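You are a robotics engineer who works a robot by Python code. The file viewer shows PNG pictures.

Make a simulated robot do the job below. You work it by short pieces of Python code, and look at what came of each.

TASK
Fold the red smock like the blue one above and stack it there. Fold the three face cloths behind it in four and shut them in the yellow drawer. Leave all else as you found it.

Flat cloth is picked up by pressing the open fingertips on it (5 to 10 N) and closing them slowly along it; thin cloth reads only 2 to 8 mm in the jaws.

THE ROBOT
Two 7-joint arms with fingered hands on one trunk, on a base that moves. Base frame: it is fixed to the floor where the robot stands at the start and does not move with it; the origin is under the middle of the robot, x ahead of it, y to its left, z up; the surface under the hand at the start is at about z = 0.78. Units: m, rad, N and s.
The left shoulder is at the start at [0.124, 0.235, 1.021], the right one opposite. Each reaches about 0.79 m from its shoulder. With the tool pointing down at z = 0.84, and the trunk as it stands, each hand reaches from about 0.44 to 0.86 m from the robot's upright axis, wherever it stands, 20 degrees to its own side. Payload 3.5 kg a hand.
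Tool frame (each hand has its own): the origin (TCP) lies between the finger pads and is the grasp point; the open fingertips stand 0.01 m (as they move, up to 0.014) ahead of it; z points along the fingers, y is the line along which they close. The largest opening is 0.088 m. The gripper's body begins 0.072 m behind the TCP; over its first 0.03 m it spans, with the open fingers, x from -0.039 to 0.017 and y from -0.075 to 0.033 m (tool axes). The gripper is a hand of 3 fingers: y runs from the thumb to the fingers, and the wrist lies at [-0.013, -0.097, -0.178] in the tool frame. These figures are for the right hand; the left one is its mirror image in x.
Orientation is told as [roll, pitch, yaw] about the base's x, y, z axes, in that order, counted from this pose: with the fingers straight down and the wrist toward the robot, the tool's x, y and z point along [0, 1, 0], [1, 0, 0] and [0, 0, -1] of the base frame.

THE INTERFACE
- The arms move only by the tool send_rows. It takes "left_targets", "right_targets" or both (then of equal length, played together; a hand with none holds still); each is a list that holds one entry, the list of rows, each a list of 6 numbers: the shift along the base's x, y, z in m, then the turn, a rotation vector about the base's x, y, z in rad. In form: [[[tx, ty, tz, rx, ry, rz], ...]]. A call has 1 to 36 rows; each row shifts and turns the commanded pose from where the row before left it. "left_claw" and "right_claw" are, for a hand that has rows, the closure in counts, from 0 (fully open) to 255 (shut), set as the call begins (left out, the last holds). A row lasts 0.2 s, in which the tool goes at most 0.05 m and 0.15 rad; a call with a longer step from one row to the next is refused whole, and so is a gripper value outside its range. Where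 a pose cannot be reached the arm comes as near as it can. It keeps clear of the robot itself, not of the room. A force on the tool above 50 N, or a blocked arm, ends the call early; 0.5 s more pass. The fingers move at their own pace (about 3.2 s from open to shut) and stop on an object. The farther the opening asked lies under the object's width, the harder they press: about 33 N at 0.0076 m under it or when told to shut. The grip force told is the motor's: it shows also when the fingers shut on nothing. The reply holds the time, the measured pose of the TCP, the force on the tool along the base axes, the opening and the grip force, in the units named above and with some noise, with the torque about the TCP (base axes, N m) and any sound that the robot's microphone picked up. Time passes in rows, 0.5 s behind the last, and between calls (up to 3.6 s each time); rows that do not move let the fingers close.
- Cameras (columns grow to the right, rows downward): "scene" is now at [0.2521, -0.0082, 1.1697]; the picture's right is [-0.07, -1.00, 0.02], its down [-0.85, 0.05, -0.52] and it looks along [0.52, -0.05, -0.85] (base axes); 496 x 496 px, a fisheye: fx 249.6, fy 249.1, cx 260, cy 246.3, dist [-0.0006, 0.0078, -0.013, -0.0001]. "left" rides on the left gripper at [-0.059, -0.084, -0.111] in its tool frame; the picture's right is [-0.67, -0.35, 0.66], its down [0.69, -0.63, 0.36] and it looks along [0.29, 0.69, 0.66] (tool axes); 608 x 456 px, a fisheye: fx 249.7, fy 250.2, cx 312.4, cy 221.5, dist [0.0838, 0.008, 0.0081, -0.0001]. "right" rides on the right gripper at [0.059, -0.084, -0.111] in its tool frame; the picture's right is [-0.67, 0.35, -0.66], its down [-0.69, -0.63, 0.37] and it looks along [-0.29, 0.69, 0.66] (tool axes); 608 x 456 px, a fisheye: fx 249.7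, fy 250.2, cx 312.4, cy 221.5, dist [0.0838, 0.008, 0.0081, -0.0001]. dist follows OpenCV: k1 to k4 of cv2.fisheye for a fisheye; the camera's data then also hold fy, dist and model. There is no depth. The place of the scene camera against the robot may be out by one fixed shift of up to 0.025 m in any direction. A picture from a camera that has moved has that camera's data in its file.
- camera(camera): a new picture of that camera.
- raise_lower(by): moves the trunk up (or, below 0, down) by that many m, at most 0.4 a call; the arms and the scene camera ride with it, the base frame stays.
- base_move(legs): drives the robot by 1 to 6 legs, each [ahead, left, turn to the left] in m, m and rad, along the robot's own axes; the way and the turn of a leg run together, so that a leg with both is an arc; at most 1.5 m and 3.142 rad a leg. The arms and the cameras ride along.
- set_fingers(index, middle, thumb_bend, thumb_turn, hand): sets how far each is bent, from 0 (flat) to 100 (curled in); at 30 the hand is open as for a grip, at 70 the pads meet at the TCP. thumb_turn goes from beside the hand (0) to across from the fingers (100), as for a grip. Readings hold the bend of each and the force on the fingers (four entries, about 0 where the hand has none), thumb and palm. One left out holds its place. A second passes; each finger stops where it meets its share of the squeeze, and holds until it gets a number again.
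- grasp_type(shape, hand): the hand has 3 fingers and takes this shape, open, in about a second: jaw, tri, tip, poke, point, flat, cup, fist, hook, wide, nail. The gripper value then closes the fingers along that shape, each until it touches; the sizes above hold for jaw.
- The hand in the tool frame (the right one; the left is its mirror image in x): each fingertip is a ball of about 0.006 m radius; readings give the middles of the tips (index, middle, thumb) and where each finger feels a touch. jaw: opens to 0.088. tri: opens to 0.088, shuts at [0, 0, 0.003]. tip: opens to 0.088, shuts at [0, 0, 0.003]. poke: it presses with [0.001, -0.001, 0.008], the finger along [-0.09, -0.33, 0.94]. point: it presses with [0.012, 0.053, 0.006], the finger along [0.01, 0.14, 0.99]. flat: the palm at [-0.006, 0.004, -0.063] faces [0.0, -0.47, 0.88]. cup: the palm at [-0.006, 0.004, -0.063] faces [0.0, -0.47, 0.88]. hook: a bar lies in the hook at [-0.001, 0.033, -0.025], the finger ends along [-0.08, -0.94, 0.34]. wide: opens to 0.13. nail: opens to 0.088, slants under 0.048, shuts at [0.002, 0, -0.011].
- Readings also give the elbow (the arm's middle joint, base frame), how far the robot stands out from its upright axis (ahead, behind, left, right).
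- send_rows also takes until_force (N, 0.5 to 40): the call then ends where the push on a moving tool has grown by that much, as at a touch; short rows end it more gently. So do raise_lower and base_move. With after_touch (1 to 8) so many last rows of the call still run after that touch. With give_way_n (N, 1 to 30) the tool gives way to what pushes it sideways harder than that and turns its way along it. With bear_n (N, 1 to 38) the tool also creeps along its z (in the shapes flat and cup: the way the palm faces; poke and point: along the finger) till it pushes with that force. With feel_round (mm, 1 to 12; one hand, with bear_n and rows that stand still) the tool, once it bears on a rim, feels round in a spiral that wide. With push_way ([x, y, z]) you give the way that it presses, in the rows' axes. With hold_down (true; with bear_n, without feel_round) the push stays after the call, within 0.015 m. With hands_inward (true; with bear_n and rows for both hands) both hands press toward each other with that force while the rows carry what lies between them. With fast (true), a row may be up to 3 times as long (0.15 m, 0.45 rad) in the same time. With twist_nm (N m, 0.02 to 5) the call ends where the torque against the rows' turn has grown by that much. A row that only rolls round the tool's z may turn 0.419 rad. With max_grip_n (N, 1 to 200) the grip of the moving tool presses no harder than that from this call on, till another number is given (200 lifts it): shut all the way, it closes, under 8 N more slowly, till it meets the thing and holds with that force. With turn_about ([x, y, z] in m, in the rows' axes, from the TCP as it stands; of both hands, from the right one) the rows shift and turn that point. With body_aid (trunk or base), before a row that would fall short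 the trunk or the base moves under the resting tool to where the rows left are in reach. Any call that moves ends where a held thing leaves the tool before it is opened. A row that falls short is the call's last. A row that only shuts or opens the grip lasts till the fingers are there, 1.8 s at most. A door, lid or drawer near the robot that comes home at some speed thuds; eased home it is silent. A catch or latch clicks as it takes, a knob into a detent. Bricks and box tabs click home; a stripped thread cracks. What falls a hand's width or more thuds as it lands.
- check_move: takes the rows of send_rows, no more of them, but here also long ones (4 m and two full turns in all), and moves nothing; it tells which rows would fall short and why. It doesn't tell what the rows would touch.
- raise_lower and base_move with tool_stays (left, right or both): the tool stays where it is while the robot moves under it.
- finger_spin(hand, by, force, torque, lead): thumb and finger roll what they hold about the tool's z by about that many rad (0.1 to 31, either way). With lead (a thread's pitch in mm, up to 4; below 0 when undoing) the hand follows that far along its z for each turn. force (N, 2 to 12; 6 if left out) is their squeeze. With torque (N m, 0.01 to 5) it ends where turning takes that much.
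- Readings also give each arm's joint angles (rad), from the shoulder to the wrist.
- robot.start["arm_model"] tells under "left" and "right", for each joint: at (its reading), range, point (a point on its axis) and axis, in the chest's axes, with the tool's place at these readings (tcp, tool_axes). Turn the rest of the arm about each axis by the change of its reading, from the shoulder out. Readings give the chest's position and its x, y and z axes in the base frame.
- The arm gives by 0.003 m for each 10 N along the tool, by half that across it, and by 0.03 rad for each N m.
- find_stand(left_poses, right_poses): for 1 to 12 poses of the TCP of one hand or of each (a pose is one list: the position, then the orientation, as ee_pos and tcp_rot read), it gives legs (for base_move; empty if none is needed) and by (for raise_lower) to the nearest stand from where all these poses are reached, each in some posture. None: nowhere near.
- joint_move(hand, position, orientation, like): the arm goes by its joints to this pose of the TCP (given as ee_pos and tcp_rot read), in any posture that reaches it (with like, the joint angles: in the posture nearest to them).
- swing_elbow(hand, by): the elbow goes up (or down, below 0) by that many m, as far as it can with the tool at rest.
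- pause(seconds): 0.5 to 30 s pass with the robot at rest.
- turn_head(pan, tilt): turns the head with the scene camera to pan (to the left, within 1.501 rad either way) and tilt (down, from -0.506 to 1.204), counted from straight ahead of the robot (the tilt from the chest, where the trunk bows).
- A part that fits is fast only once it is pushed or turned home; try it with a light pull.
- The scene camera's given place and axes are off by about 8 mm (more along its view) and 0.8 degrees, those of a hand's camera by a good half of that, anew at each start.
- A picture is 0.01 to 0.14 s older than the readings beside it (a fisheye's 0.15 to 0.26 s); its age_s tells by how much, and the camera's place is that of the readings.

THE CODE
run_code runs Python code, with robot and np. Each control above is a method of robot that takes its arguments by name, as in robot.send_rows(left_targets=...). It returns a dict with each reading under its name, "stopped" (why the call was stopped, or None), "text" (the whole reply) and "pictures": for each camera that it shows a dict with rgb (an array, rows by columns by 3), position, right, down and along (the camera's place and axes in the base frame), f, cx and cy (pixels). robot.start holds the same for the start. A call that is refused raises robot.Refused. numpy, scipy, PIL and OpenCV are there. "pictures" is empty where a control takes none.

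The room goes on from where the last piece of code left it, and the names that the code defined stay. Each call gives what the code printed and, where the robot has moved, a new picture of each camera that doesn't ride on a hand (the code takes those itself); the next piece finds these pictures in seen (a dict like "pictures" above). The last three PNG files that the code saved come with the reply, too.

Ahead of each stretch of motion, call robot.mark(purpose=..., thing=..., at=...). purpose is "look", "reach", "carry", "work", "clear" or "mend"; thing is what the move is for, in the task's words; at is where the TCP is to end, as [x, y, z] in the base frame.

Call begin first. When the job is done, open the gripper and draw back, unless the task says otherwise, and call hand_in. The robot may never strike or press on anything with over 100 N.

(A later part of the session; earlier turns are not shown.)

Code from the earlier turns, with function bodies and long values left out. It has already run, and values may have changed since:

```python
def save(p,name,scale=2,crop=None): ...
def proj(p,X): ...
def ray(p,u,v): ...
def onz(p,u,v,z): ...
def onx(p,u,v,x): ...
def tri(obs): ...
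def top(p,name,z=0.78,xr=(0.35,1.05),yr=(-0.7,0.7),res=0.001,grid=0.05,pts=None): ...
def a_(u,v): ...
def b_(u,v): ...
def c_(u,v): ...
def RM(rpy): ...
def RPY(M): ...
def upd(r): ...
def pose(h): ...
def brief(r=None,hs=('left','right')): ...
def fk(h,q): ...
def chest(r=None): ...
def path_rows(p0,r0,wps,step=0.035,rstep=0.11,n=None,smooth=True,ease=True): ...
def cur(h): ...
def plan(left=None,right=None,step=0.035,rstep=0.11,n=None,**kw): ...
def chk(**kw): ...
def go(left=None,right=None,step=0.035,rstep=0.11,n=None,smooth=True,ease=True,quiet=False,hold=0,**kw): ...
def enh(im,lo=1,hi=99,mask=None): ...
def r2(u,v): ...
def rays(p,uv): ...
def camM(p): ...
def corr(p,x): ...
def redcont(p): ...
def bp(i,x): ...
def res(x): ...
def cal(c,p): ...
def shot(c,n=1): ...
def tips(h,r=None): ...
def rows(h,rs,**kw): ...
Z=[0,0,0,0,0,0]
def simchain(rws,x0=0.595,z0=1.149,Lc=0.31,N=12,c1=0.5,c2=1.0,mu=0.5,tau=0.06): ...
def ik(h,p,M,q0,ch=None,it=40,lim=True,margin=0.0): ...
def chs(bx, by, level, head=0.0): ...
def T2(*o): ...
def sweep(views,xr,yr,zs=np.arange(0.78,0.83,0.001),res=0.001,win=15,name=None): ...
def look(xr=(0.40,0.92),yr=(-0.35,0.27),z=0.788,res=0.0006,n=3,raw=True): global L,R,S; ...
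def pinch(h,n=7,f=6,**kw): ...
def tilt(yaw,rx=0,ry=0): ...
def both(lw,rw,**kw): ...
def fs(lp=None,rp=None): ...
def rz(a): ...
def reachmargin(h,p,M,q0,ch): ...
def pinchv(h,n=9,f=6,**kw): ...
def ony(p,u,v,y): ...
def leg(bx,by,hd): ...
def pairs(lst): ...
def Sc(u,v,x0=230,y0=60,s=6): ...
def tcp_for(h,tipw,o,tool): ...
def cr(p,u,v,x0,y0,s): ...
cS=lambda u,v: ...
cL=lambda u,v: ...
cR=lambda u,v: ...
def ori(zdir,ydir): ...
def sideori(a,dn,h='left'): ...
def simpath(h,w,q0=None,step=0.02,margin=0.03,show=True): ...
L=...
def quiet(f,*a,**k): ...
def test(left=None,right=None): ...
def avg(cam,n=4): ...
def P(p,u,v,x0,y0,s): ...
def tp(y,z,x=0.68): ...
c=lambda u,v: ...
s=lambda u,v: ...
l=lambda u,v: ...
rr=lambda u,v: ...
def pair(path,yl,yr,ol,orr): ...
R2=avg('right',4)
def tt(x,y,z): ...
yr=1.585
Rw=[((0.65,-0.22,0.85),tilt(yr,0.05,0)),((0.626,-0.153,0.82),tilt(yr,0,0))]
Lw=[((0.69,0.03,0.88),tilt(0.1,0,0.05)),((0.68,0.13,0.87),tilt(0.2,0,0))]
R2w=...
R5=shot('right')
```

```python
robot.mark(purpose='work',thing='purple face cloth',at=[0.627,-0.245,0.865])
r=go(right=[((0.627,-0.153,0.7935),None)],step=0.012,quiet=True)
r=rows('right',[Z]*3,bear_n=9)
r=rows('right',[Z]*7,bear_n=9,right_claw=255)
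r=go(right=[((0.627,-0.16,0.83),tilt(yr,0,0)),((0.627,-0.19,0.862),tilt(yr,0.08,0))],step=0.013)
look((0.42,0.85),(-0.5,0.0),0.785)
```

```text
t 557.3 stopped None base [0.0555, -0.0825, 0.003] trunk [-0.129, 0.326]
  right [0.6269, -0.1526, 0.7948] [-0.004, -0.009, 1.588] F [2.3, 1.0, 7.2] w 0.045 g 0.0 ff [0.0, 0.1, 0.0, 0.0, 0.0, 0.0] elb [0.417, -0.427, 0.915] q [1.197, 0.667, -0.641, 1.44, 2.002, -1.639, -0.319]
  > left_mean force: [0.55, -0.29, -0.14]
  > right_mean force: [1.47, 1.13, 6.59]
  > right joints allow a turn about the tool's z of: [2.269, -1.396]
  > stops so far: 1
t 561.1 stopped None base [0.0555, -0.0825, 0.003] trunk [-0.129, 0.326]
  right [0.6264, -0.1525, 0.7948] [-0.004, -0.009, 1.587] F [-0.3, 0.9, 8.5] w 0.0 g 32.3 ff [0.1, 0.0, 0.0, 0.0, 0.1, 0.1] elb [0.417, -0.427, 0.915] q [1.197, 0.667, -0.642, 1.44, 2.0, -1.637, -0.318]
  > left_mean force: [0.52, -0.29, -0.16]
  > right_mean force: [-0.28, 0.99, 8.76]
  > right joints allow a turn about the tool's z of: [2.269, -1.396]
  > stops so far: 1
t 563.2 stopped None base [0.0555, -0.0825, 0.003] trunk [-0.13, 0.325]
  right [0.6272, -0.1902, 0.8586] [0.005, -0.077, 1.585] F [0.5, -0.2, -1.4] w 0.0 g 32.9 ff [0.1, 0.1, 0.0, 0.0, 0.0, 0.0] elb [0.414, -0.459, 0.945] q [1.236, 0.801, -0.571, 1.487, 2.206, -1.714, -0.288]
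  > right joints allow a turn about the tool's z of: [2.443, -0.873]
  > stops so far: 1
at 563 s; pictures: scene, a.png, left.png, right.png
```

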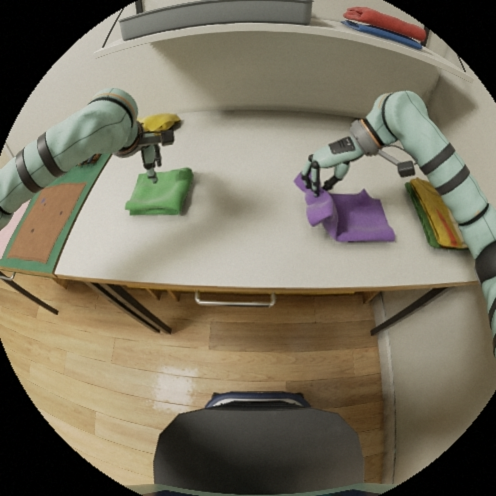

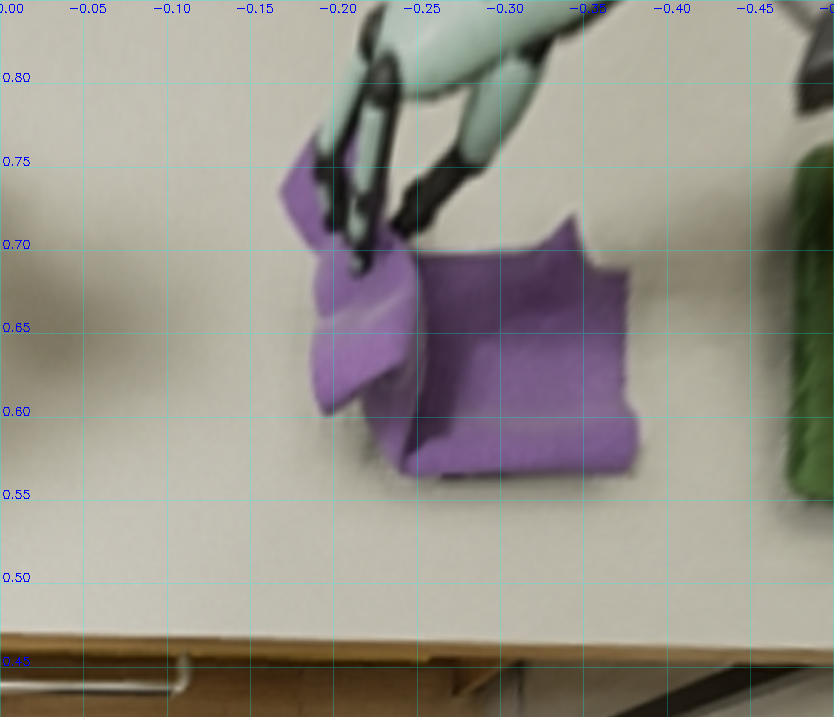

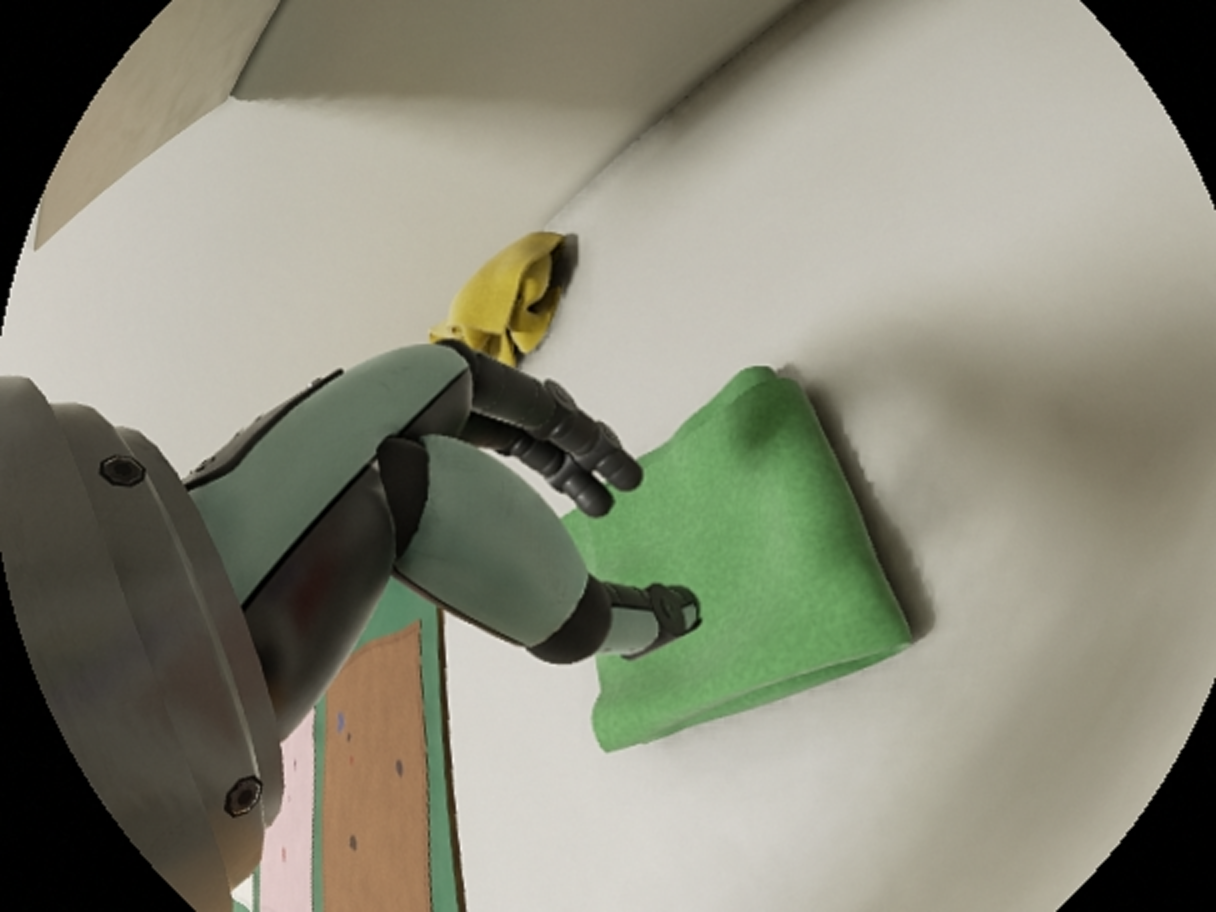

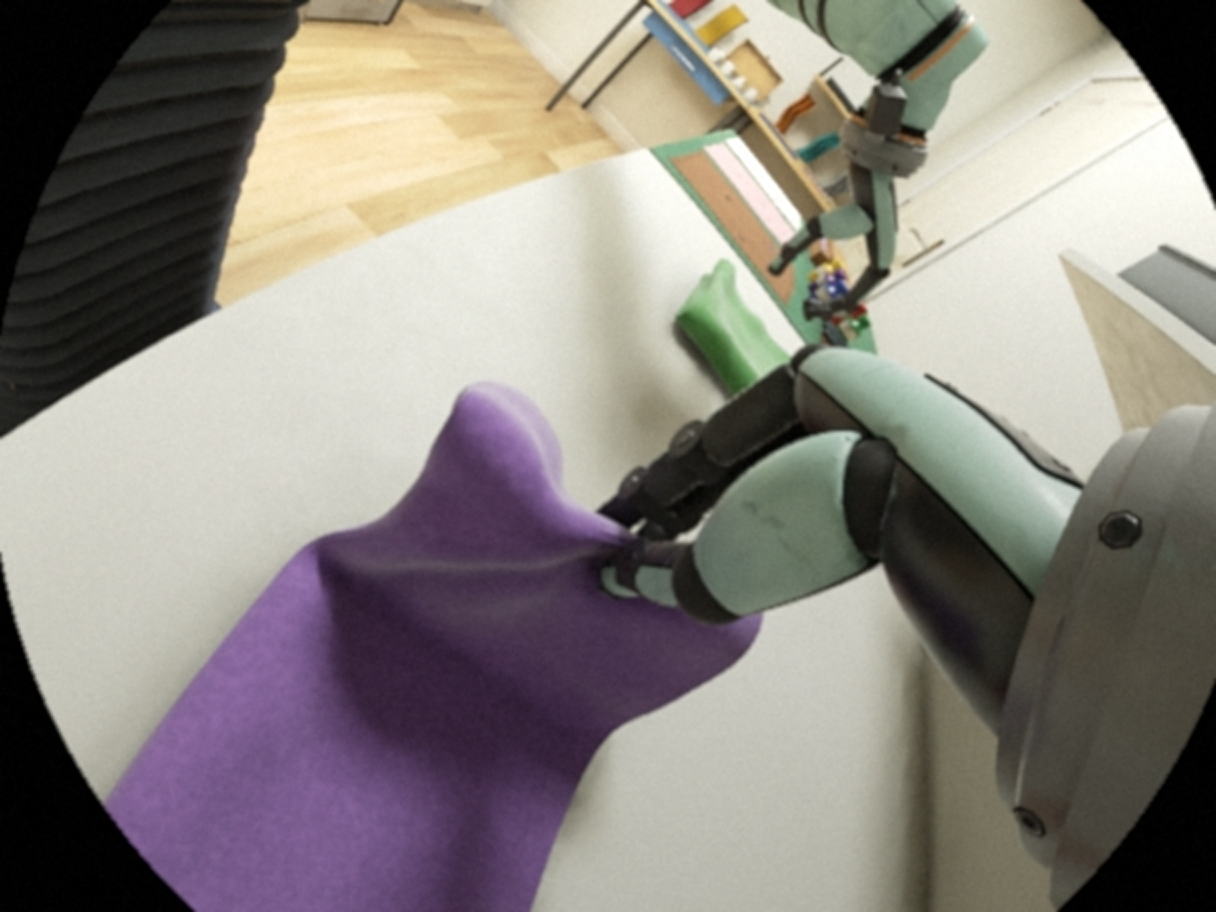

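```python
robot.mark(purpose='work',thing='purple face cloth',at=[0.627,-0.307,0.818])
r=go(right=[((0.627,-0.245,0.865),tilt(yr,0.15,0)),((0.627,-0.285,0.845),tilt(yr,0.15,0)),((0.627,-0.306,0.82),tilt(yr,0.1,0))],step=0.013,quiet=True)
S2=shot('scene'); top(S2,'left.png',0.785,(0.5,0.8),(-0.45,-0.15),0.0005,0.05)
r=go(right=[((0.627,-0.304,0.828),tilt(yr,0.05,0)),((0.627,-0.298,0.842),tilt(yr,-0.2,0))],right_claw=60,step=0.005,rstep=0.05)
S2=avg('scene',4); R2=avg('right',3); save(S2,'a.png',9,(310,150,420,260)); save(R2,'right.png',2); print(tips('right'))
```

```text
t 568.1 stopped None base [0.0555, -0.0825, 0.003] trunk [-0.13, 0.325]
  right [0.6272, -0.298, 0.8421] [0.009, 0.197, 1.586] F [1.0, 0.1, -2.7] w 0.0662 g 0.1 ff [0.0, 0.1, 0.0, 0.2, 0.1, 0.0] elb [0.396, -0.499, 0.973] q [1.241, 0.977, -0.639, 1.477, 2.253, -1.908, -0.291]
  > right joints allow a turn about the tool's z of: [2.443, -0.873]
  > stops so far: 1
[[ 0.62129015 -0.25945667  0.83178761]
 [ 0.63497792 -0.25888017  0.83107853]
 [ 0.62777892 -0.33749569  0.8475365 ]]
at 568 s; pictures: scene, left.png, a.png, right.png
```

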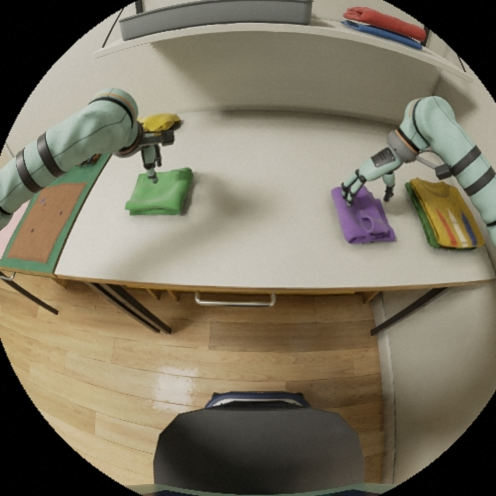

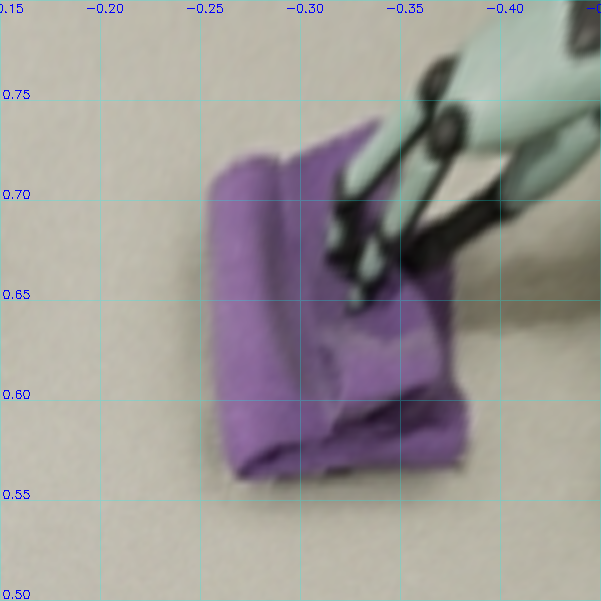

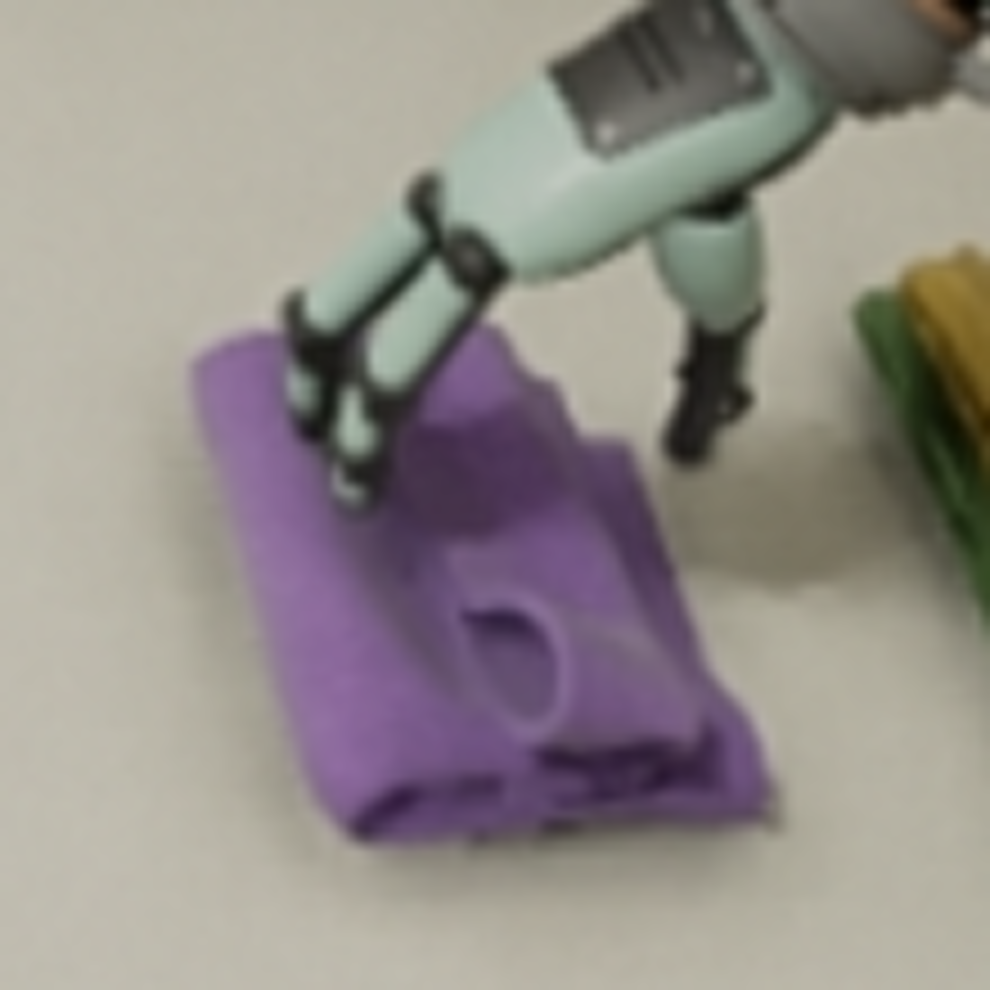

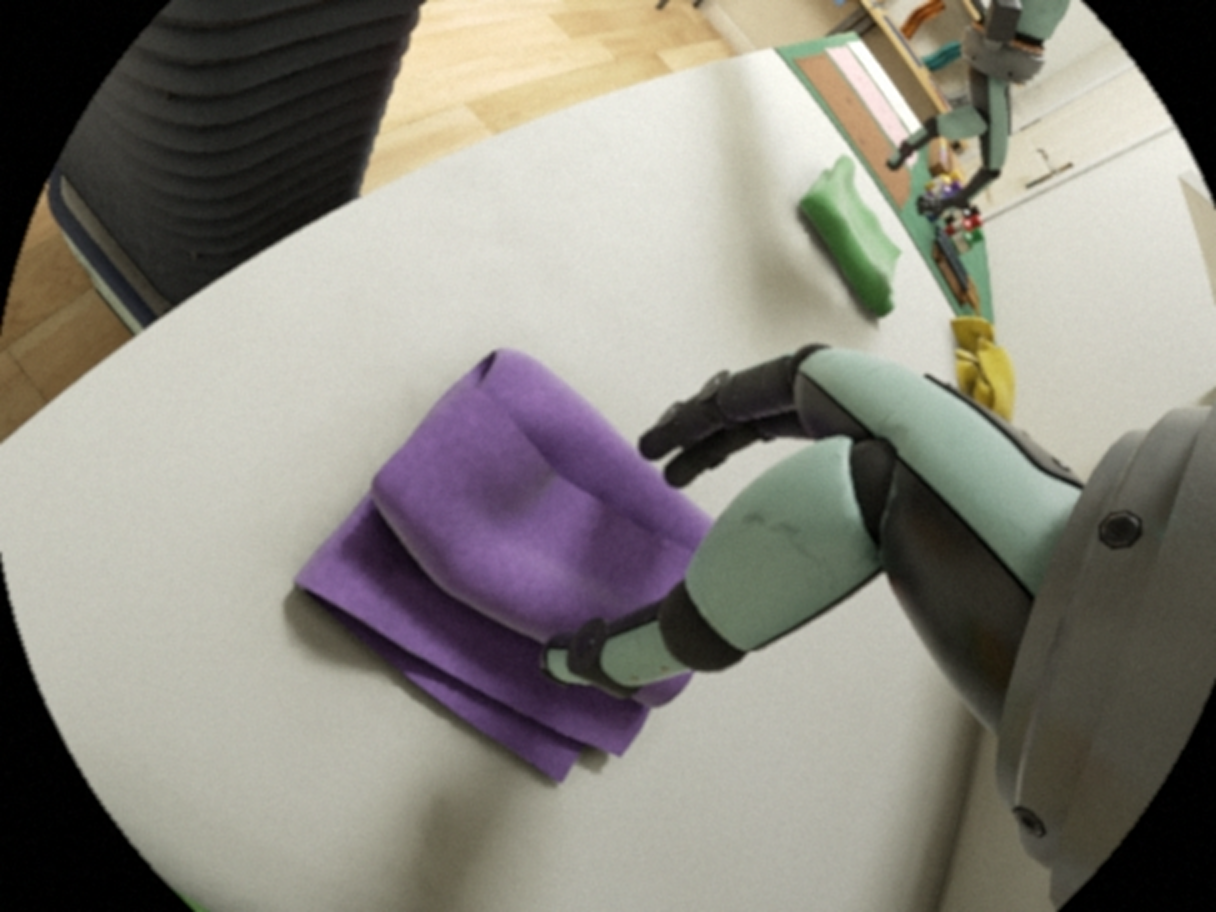

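```python
for z in (0.81,0.82,0.83):
    print(z,'edge',onz(R2,560/2,475/2,z),onz(R2,620/2,510/2,z),onz(R2,520/2,425/2,z),'apex',onz(R2,470/2,600/2,z),'loop',onz(R2,620/2,425/2,z))
    print('   scene edge',onz(S2,310+440/9,150+560/9,z),onz(S2,310+390/9,150+470/9,z))
print('fold',onz(S2,310+260/9,150+650/9,0.795),'right edge',onz(R2,560/2,780/2,0.786),onz(R2,297/2,582/2,0.795))
save(R2,'right.png',5,(130,160,370,400))
```

```text
0.81 edge [ 0.61485472 -0.28167155  0.81      ] [ 0.64255517 -0.27458954  0.81      ] [ 0.5916174  -0.27845601  0.81      ] apex [ 0.61614279 -0.33716386  0.81      ] loop [ 0.62203527 -0.24616666  0.81      ]
   scene edge [ 0.62097295 -0.29529939  0.81      ] [ 0.6487954  -0.28934092  0.81      ]
0.82 edge [ 0.61232851 -0.28677277  0.82      ] [ 0.63830598 -0.28013127  0.82      ] [ 0.59053654 -0.28375724  0.82      ] apex [ 0.61353645 -0.33881346  0.82      ] loop [ 0.61906242 -0.2534763   0.82      ]
   scene edge [ 0.61241118 -0.28969468  0.82      ] [ 0.63949175 -0.28389509  0.82      ]
0.83 edge [ 0.60980229 -0.291874    0.83      ] [ 0.63405679 -0.28567299  0.83      ] [ 0.58945569 -0.28905847  0.83      ] apex [ 0.61093012 -0.34046306  0.83      ] loop [ 0.61608957 -0.26078593  0.83      ]
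   scene edge [ 0.6038494  -0.28408997  0.83      ] [ 0.63018811 -0.27844925  0.83      ]
fold [ 0.60467909 -0.25095865  0.795     ] right edge [ 0.69543916 -0.36961619  0.786     ] [ 0.57162492 -0.36680516  0.795     ]
at 568 s; pictures: right.png
```

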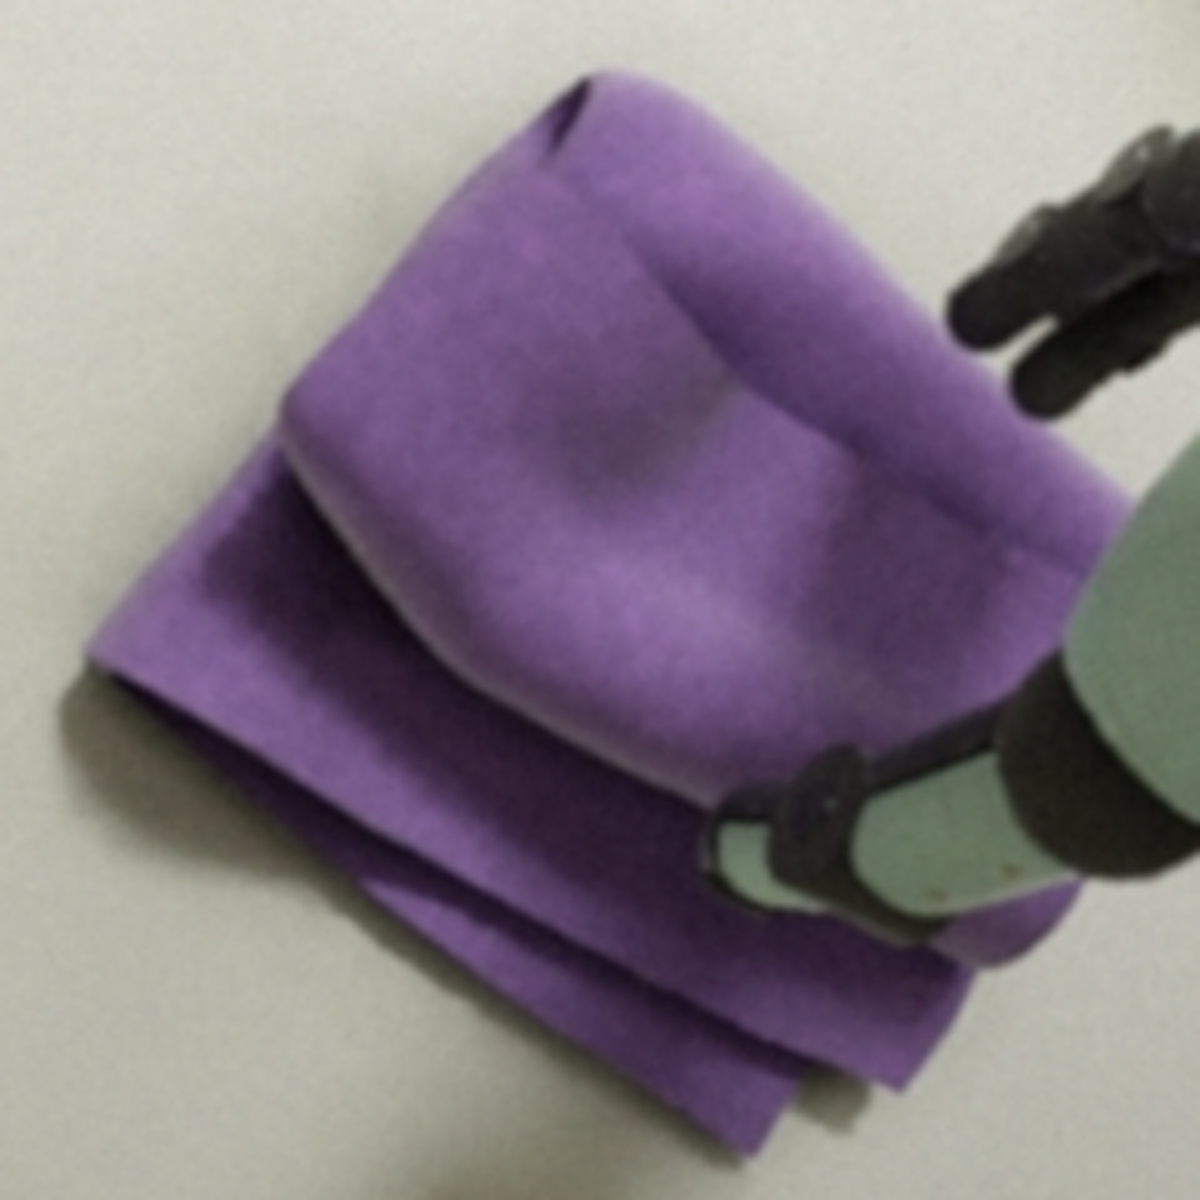

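```python
o=tilt(yr,-0.22,0)
def tp(y,z,x=0.627): return ((x,y-0.0385,z+0.0115),o)
robot.mark(purpose='work',thing='purple face cloth',at=[0.627,-0.415,0.862])
r=go(right=[tp(-0.265,0.812),tp(-0.272,0.805),tp(-0.29,0.806),tp(-0.306,0.82),tp(-0.328,0.834),tp(-0.355,0.834),tp(-0.372,0.855)],step=0.012)
look((0.42,0.85),(-0.5,0.0),0.785)
```

```text
t 571.3 stopped None base [0.0555, -0.0825, 0.003] trunk [-0.13, 0.325]
  right [0.6269, -0.4108, 0.8661] [0.002, 0.215, 1.585] F [2.1, 1.6, -1.4] w 0.0662 g 0.0 ff [0.0, 0.0, 0.0, 0.1, 0.0, 0.0] elb [0.365, -0.539, 1.0] q [1.203, 1.164, -0.578, 1.351, 2.423, -2.035, -0.475]
  > right joints allow a turn about the tool's z of: [2.618, -0.524]
  > stops so far: 1
at 571 s; pictures: scene, a.png, left.png, right.png
```

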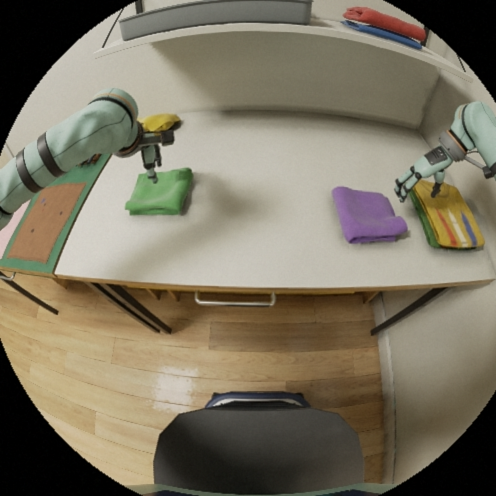

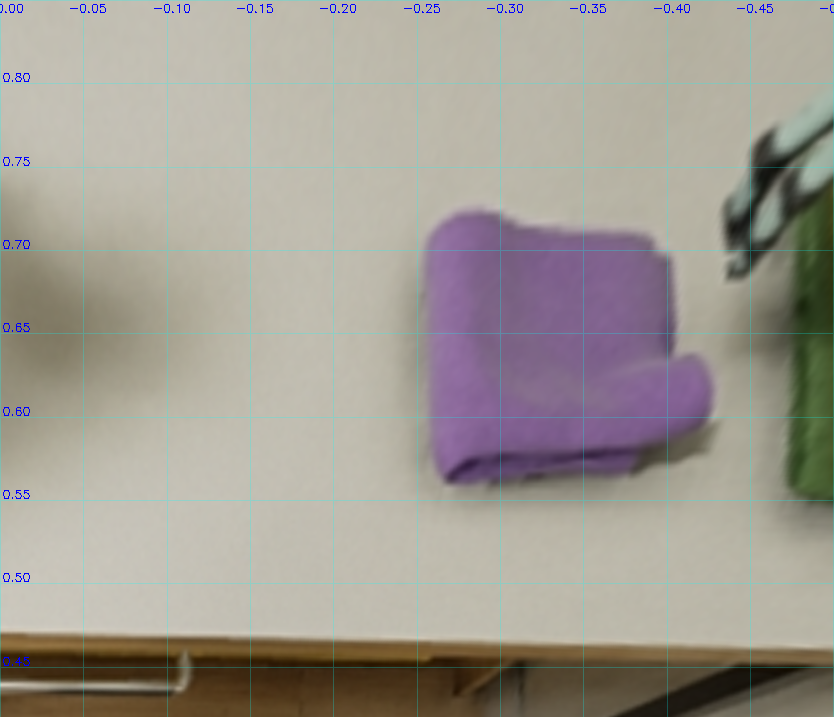

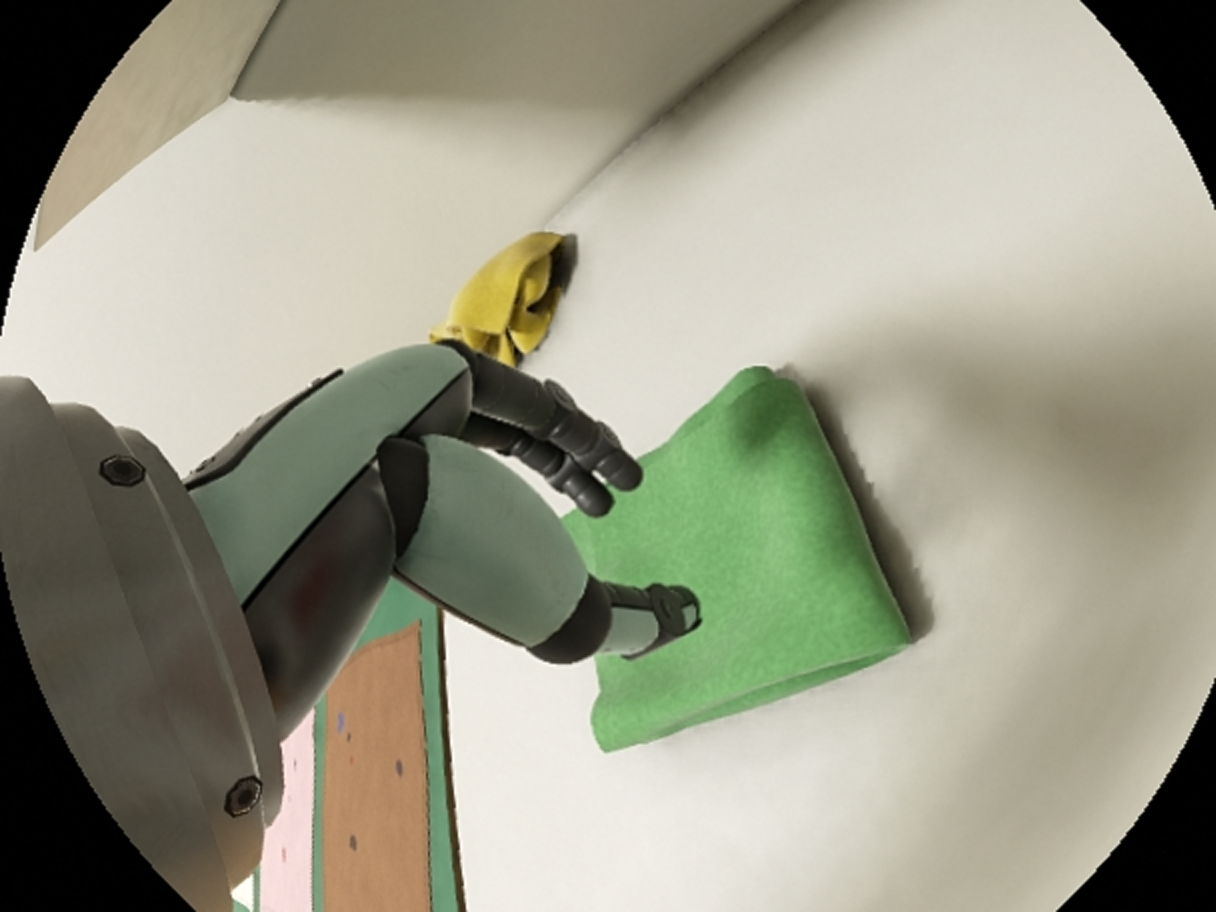

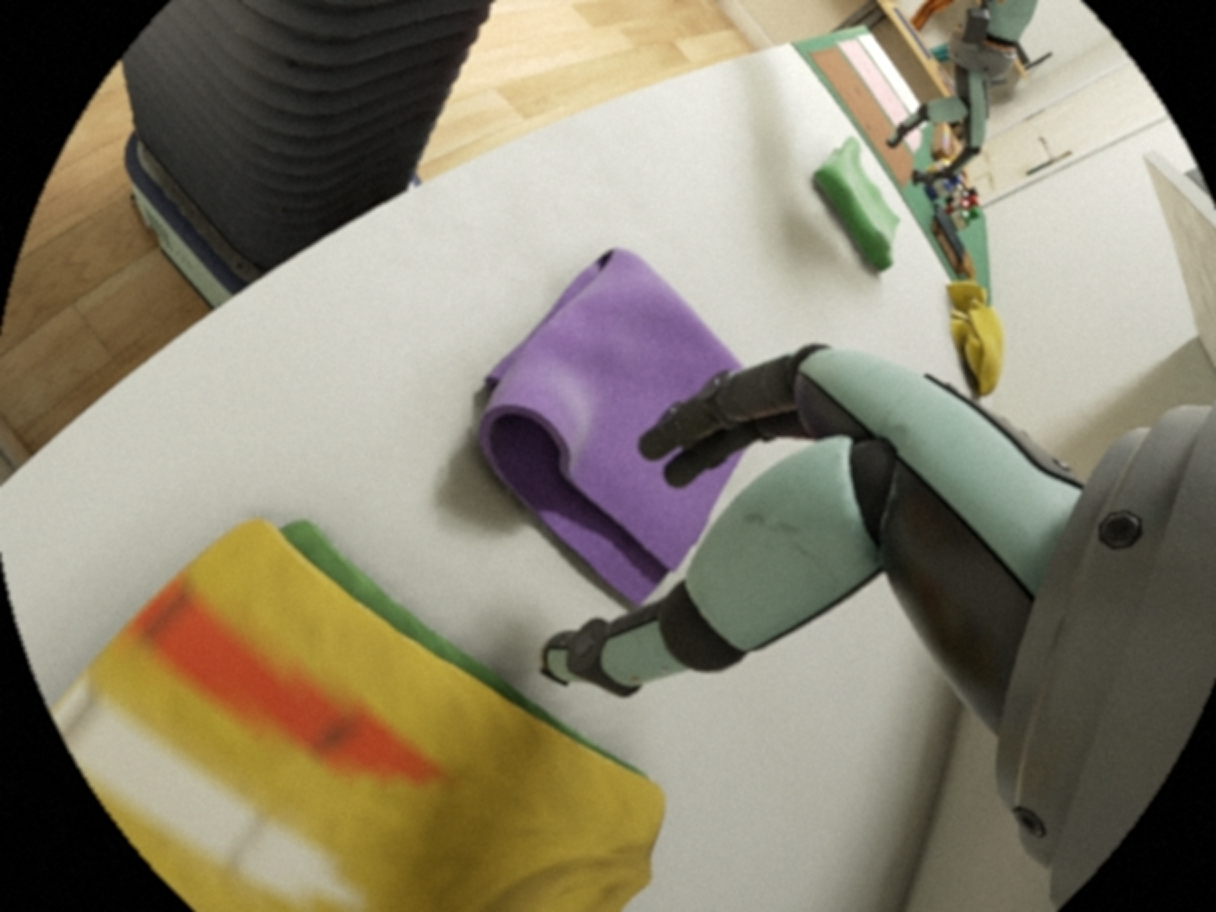

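```python
S2=avg('scene',6); R2=avg('right',4); save(S2,'a.png',11,(325,175,415,255)); save(R2,'right.png',5,(210,110,400,320))
for z in (0.79,0.80,0.81):
    print(z,'inner far',onz(R2,638/2,603/2,z),'outer',onz(R2,668/2,572/2,z),'mid inner',onz(R2,560/2,538/2,z),'low near',onz(R2,486/2,383/2,z))
```

```text
0.79 inner far [ 0.69709341 -0.3949479   0.79      ] outer [ 0.70345041 -0.37109329  0.79      ] mid inner [ 0.64424054 -0.39660945  0.79      ] low near [ 0.57217277 -0.36671126  0.79      ]
0.8 inner far [ 0.69104661 -0.39880968  0.8       ] outer [ 0.69709406 -0.37611671  0.8       ] mid inner [ 0.64076751 -0.40039032  0.8       ] low near [ 0.5722092  -0.37194807  0.8       ]
0.81 inner far [ 0.68499982 -0.40267146  0.81      ] outer [ 0.6907377  -0.38114013  0.81      ] mid inner [ 0.63729448 -0.40417119  0.81      ] low near [ 0.57224563 -0.37718488  0.81      ]
at 571 s; pictures: a.png, right.png
```

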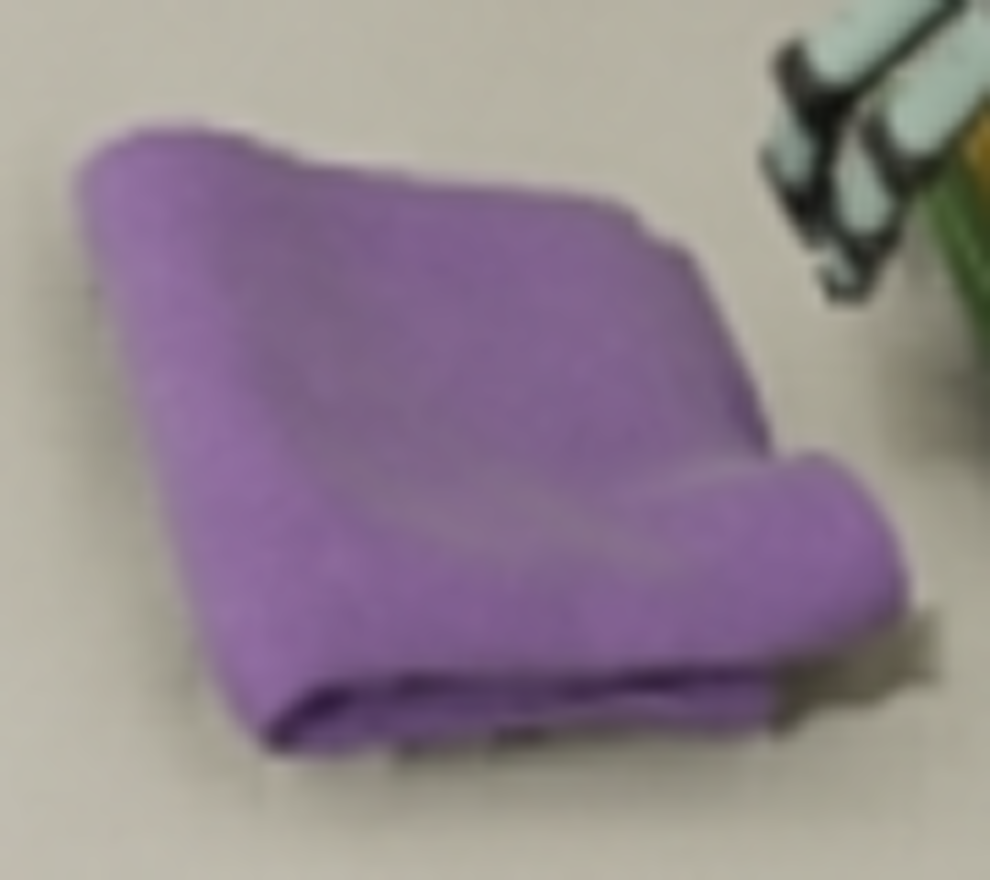

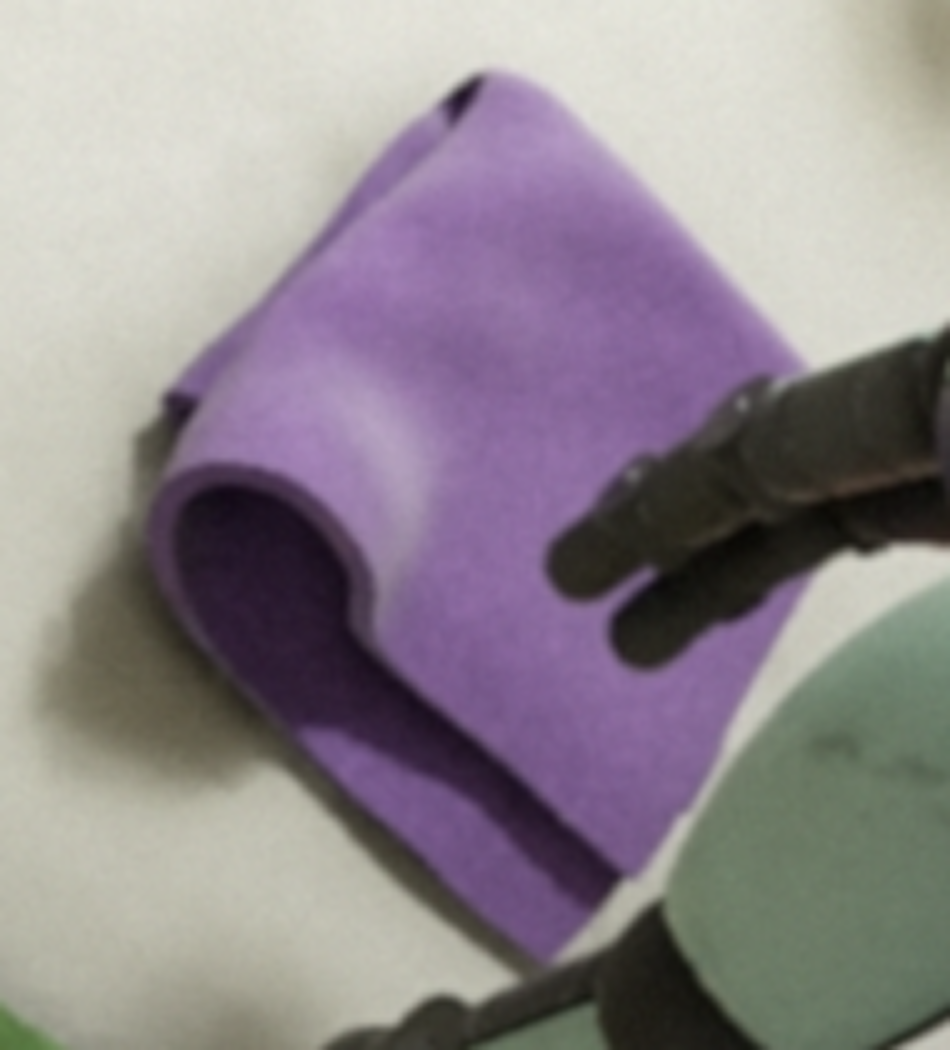

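```python
zd,SR=sideori(0.08,0.55,'right'); print(zd,SR)
Rw=[((0.60,-0.31,0.93),tilt(0.8,0.3,0)),((0.555,-0.19,0.96),SR)]
test(right=Rw)
print(onz(L,565/2,235/2,0.79))
```

```text
[ 0.06812924  0.8497979  -0.52268723] (np.float64(1.0207963267948965), np.float64(0.0), np.float64(-0.08000000000000002))
every row is in reach
right fingertips at the last pose, as now bent (base frame): [[0.596, -0.188, 0.963], [0.595, -0.196, 0.951], [0.516, -0.186, 0.959]]
right elbow zmin 0.979 ymin -0.590 ymax -0.539 end [ 0.301 -0.58   0.979] err 0.0002 q [ 0.86  1.29 -0.43  2.33  1.24 -0.87  1.98]
[1.04802729 0.17116843 0.79      ]
at 571 s; pictures: scene
```

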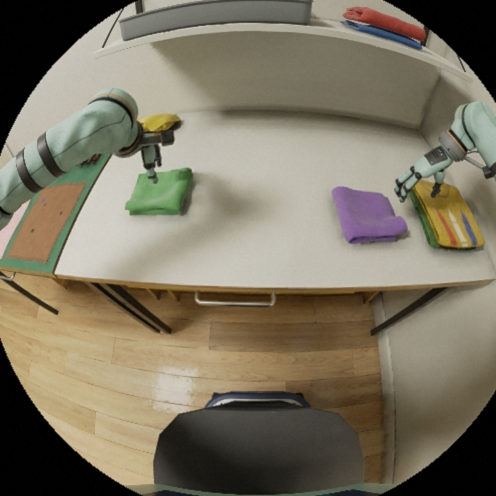

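```python
robot.mark(purpose='reach',thing='yellow face cloth',at=[0.835,0.272,0.87])
r=go(right=Rw,right_claw=150,step=0.04,rstep=0.13,quiet=True)
r=robot.base_move(legs=[leg(0.21,0.06,0)]); upd(r); brief()
S2=avg('scene',6); L2=avg('left',4); R2=avg('right',4); save(S2,'a.png',8,(110,110,230,210)); save(L2,'left.png',2); save(R2,'right.png',2)
```

```text
t 577.1 stopped None base [0.2094, 0.0615, -0.007] trunk [-0.13, 0.325]
  left [0.841, 0.2691, 0.8687] [0.002, 0.004, 0.19] F [-0.8, 0.7, -1.1] w 0.0352 g 0.1 ff [0.1, 0.0, 0.0, 0.0, 0.0, 0.1] elb [0.563, 0.49, 1.037] q [1.491, 1.105, -1.061, 1.791, 1.445, -1.674, 1.749]
  right [0.7139, -0.0491, 0.9599] [1.017, 0.0, -0.087] F [0.8, 0.4, 1.0] w 0.0352 g 0.1 ff [0.1, 0.1, 0.0, 0.0, 0.0, 0.0] elb [0.455, -0.436, 0.972] q [0.836, 1.272, -0.387, 2.344, 1.26, -0.915, 1.976]
  > stops so far: 1
at 577 s; pictures: scene, a.png, left.png, right.png
```

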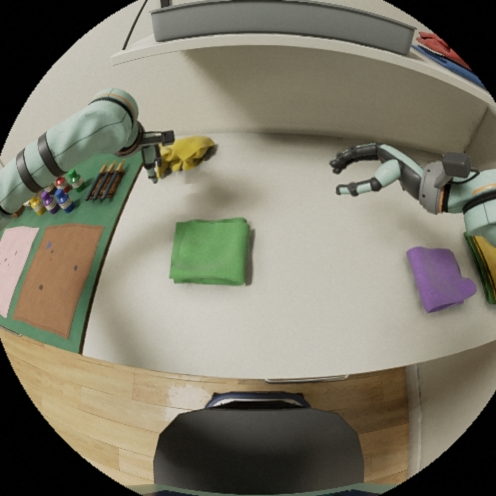

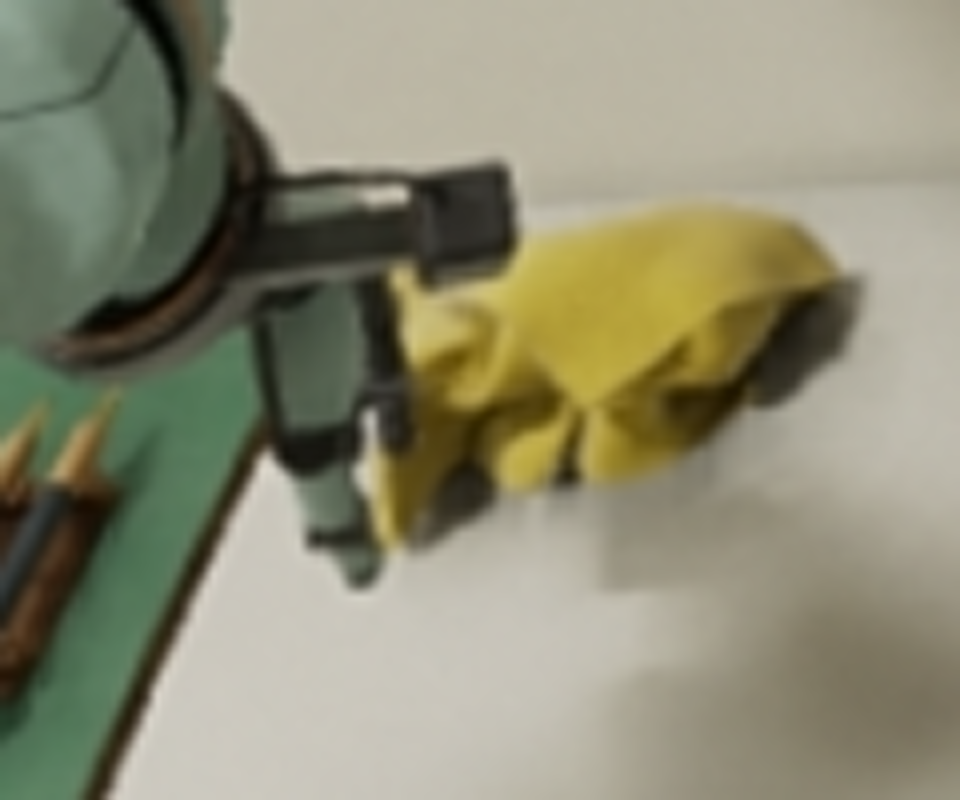

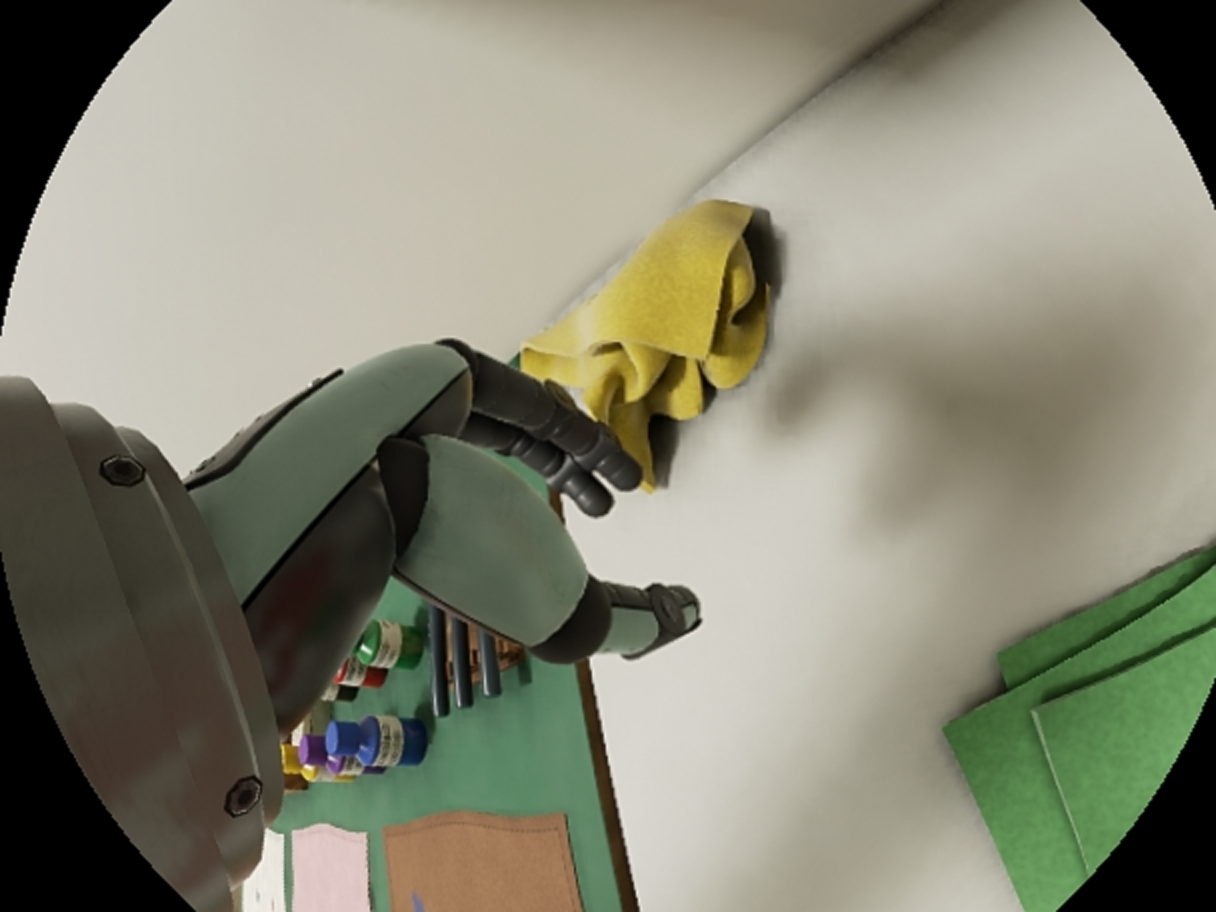

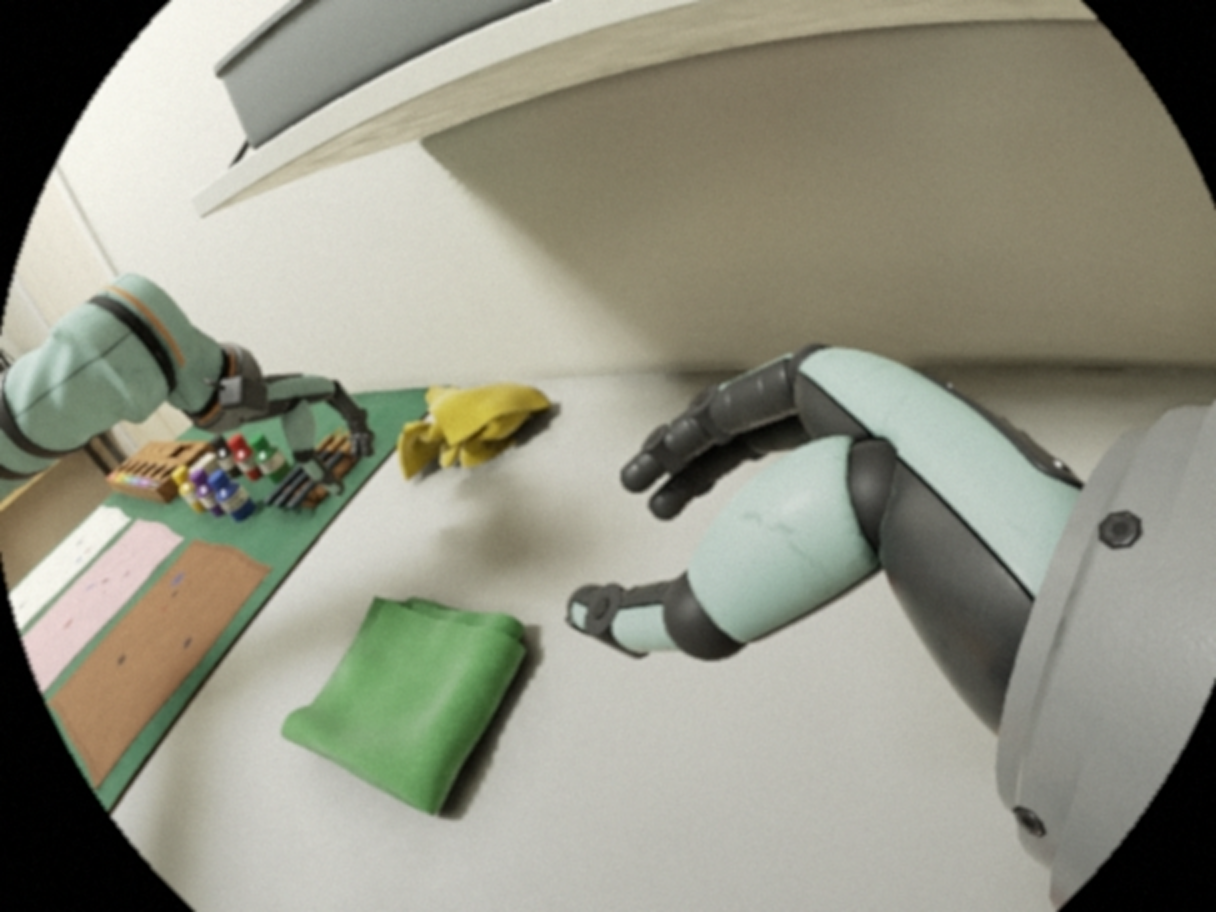

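```python
save(L2,'left.png',6,(250,90,400,260)); save(R2,'right.png',11,(190,180,285,250))
for n,(u,v,z) in {'a':(1000,655,0.79),'b':(945,728,0.797),'c':(1033,712,0.805)}.items(): print(n,onz(L2,u/2,v/2,z))
```

```text
a [0.77514699 0.19453579 0.79      ]
b [0.76158756 0.22048683 0.797     ]
c [0.75559159 0.19335302 0.805     ]
at 577 s; pictures: left.png, right.png
```

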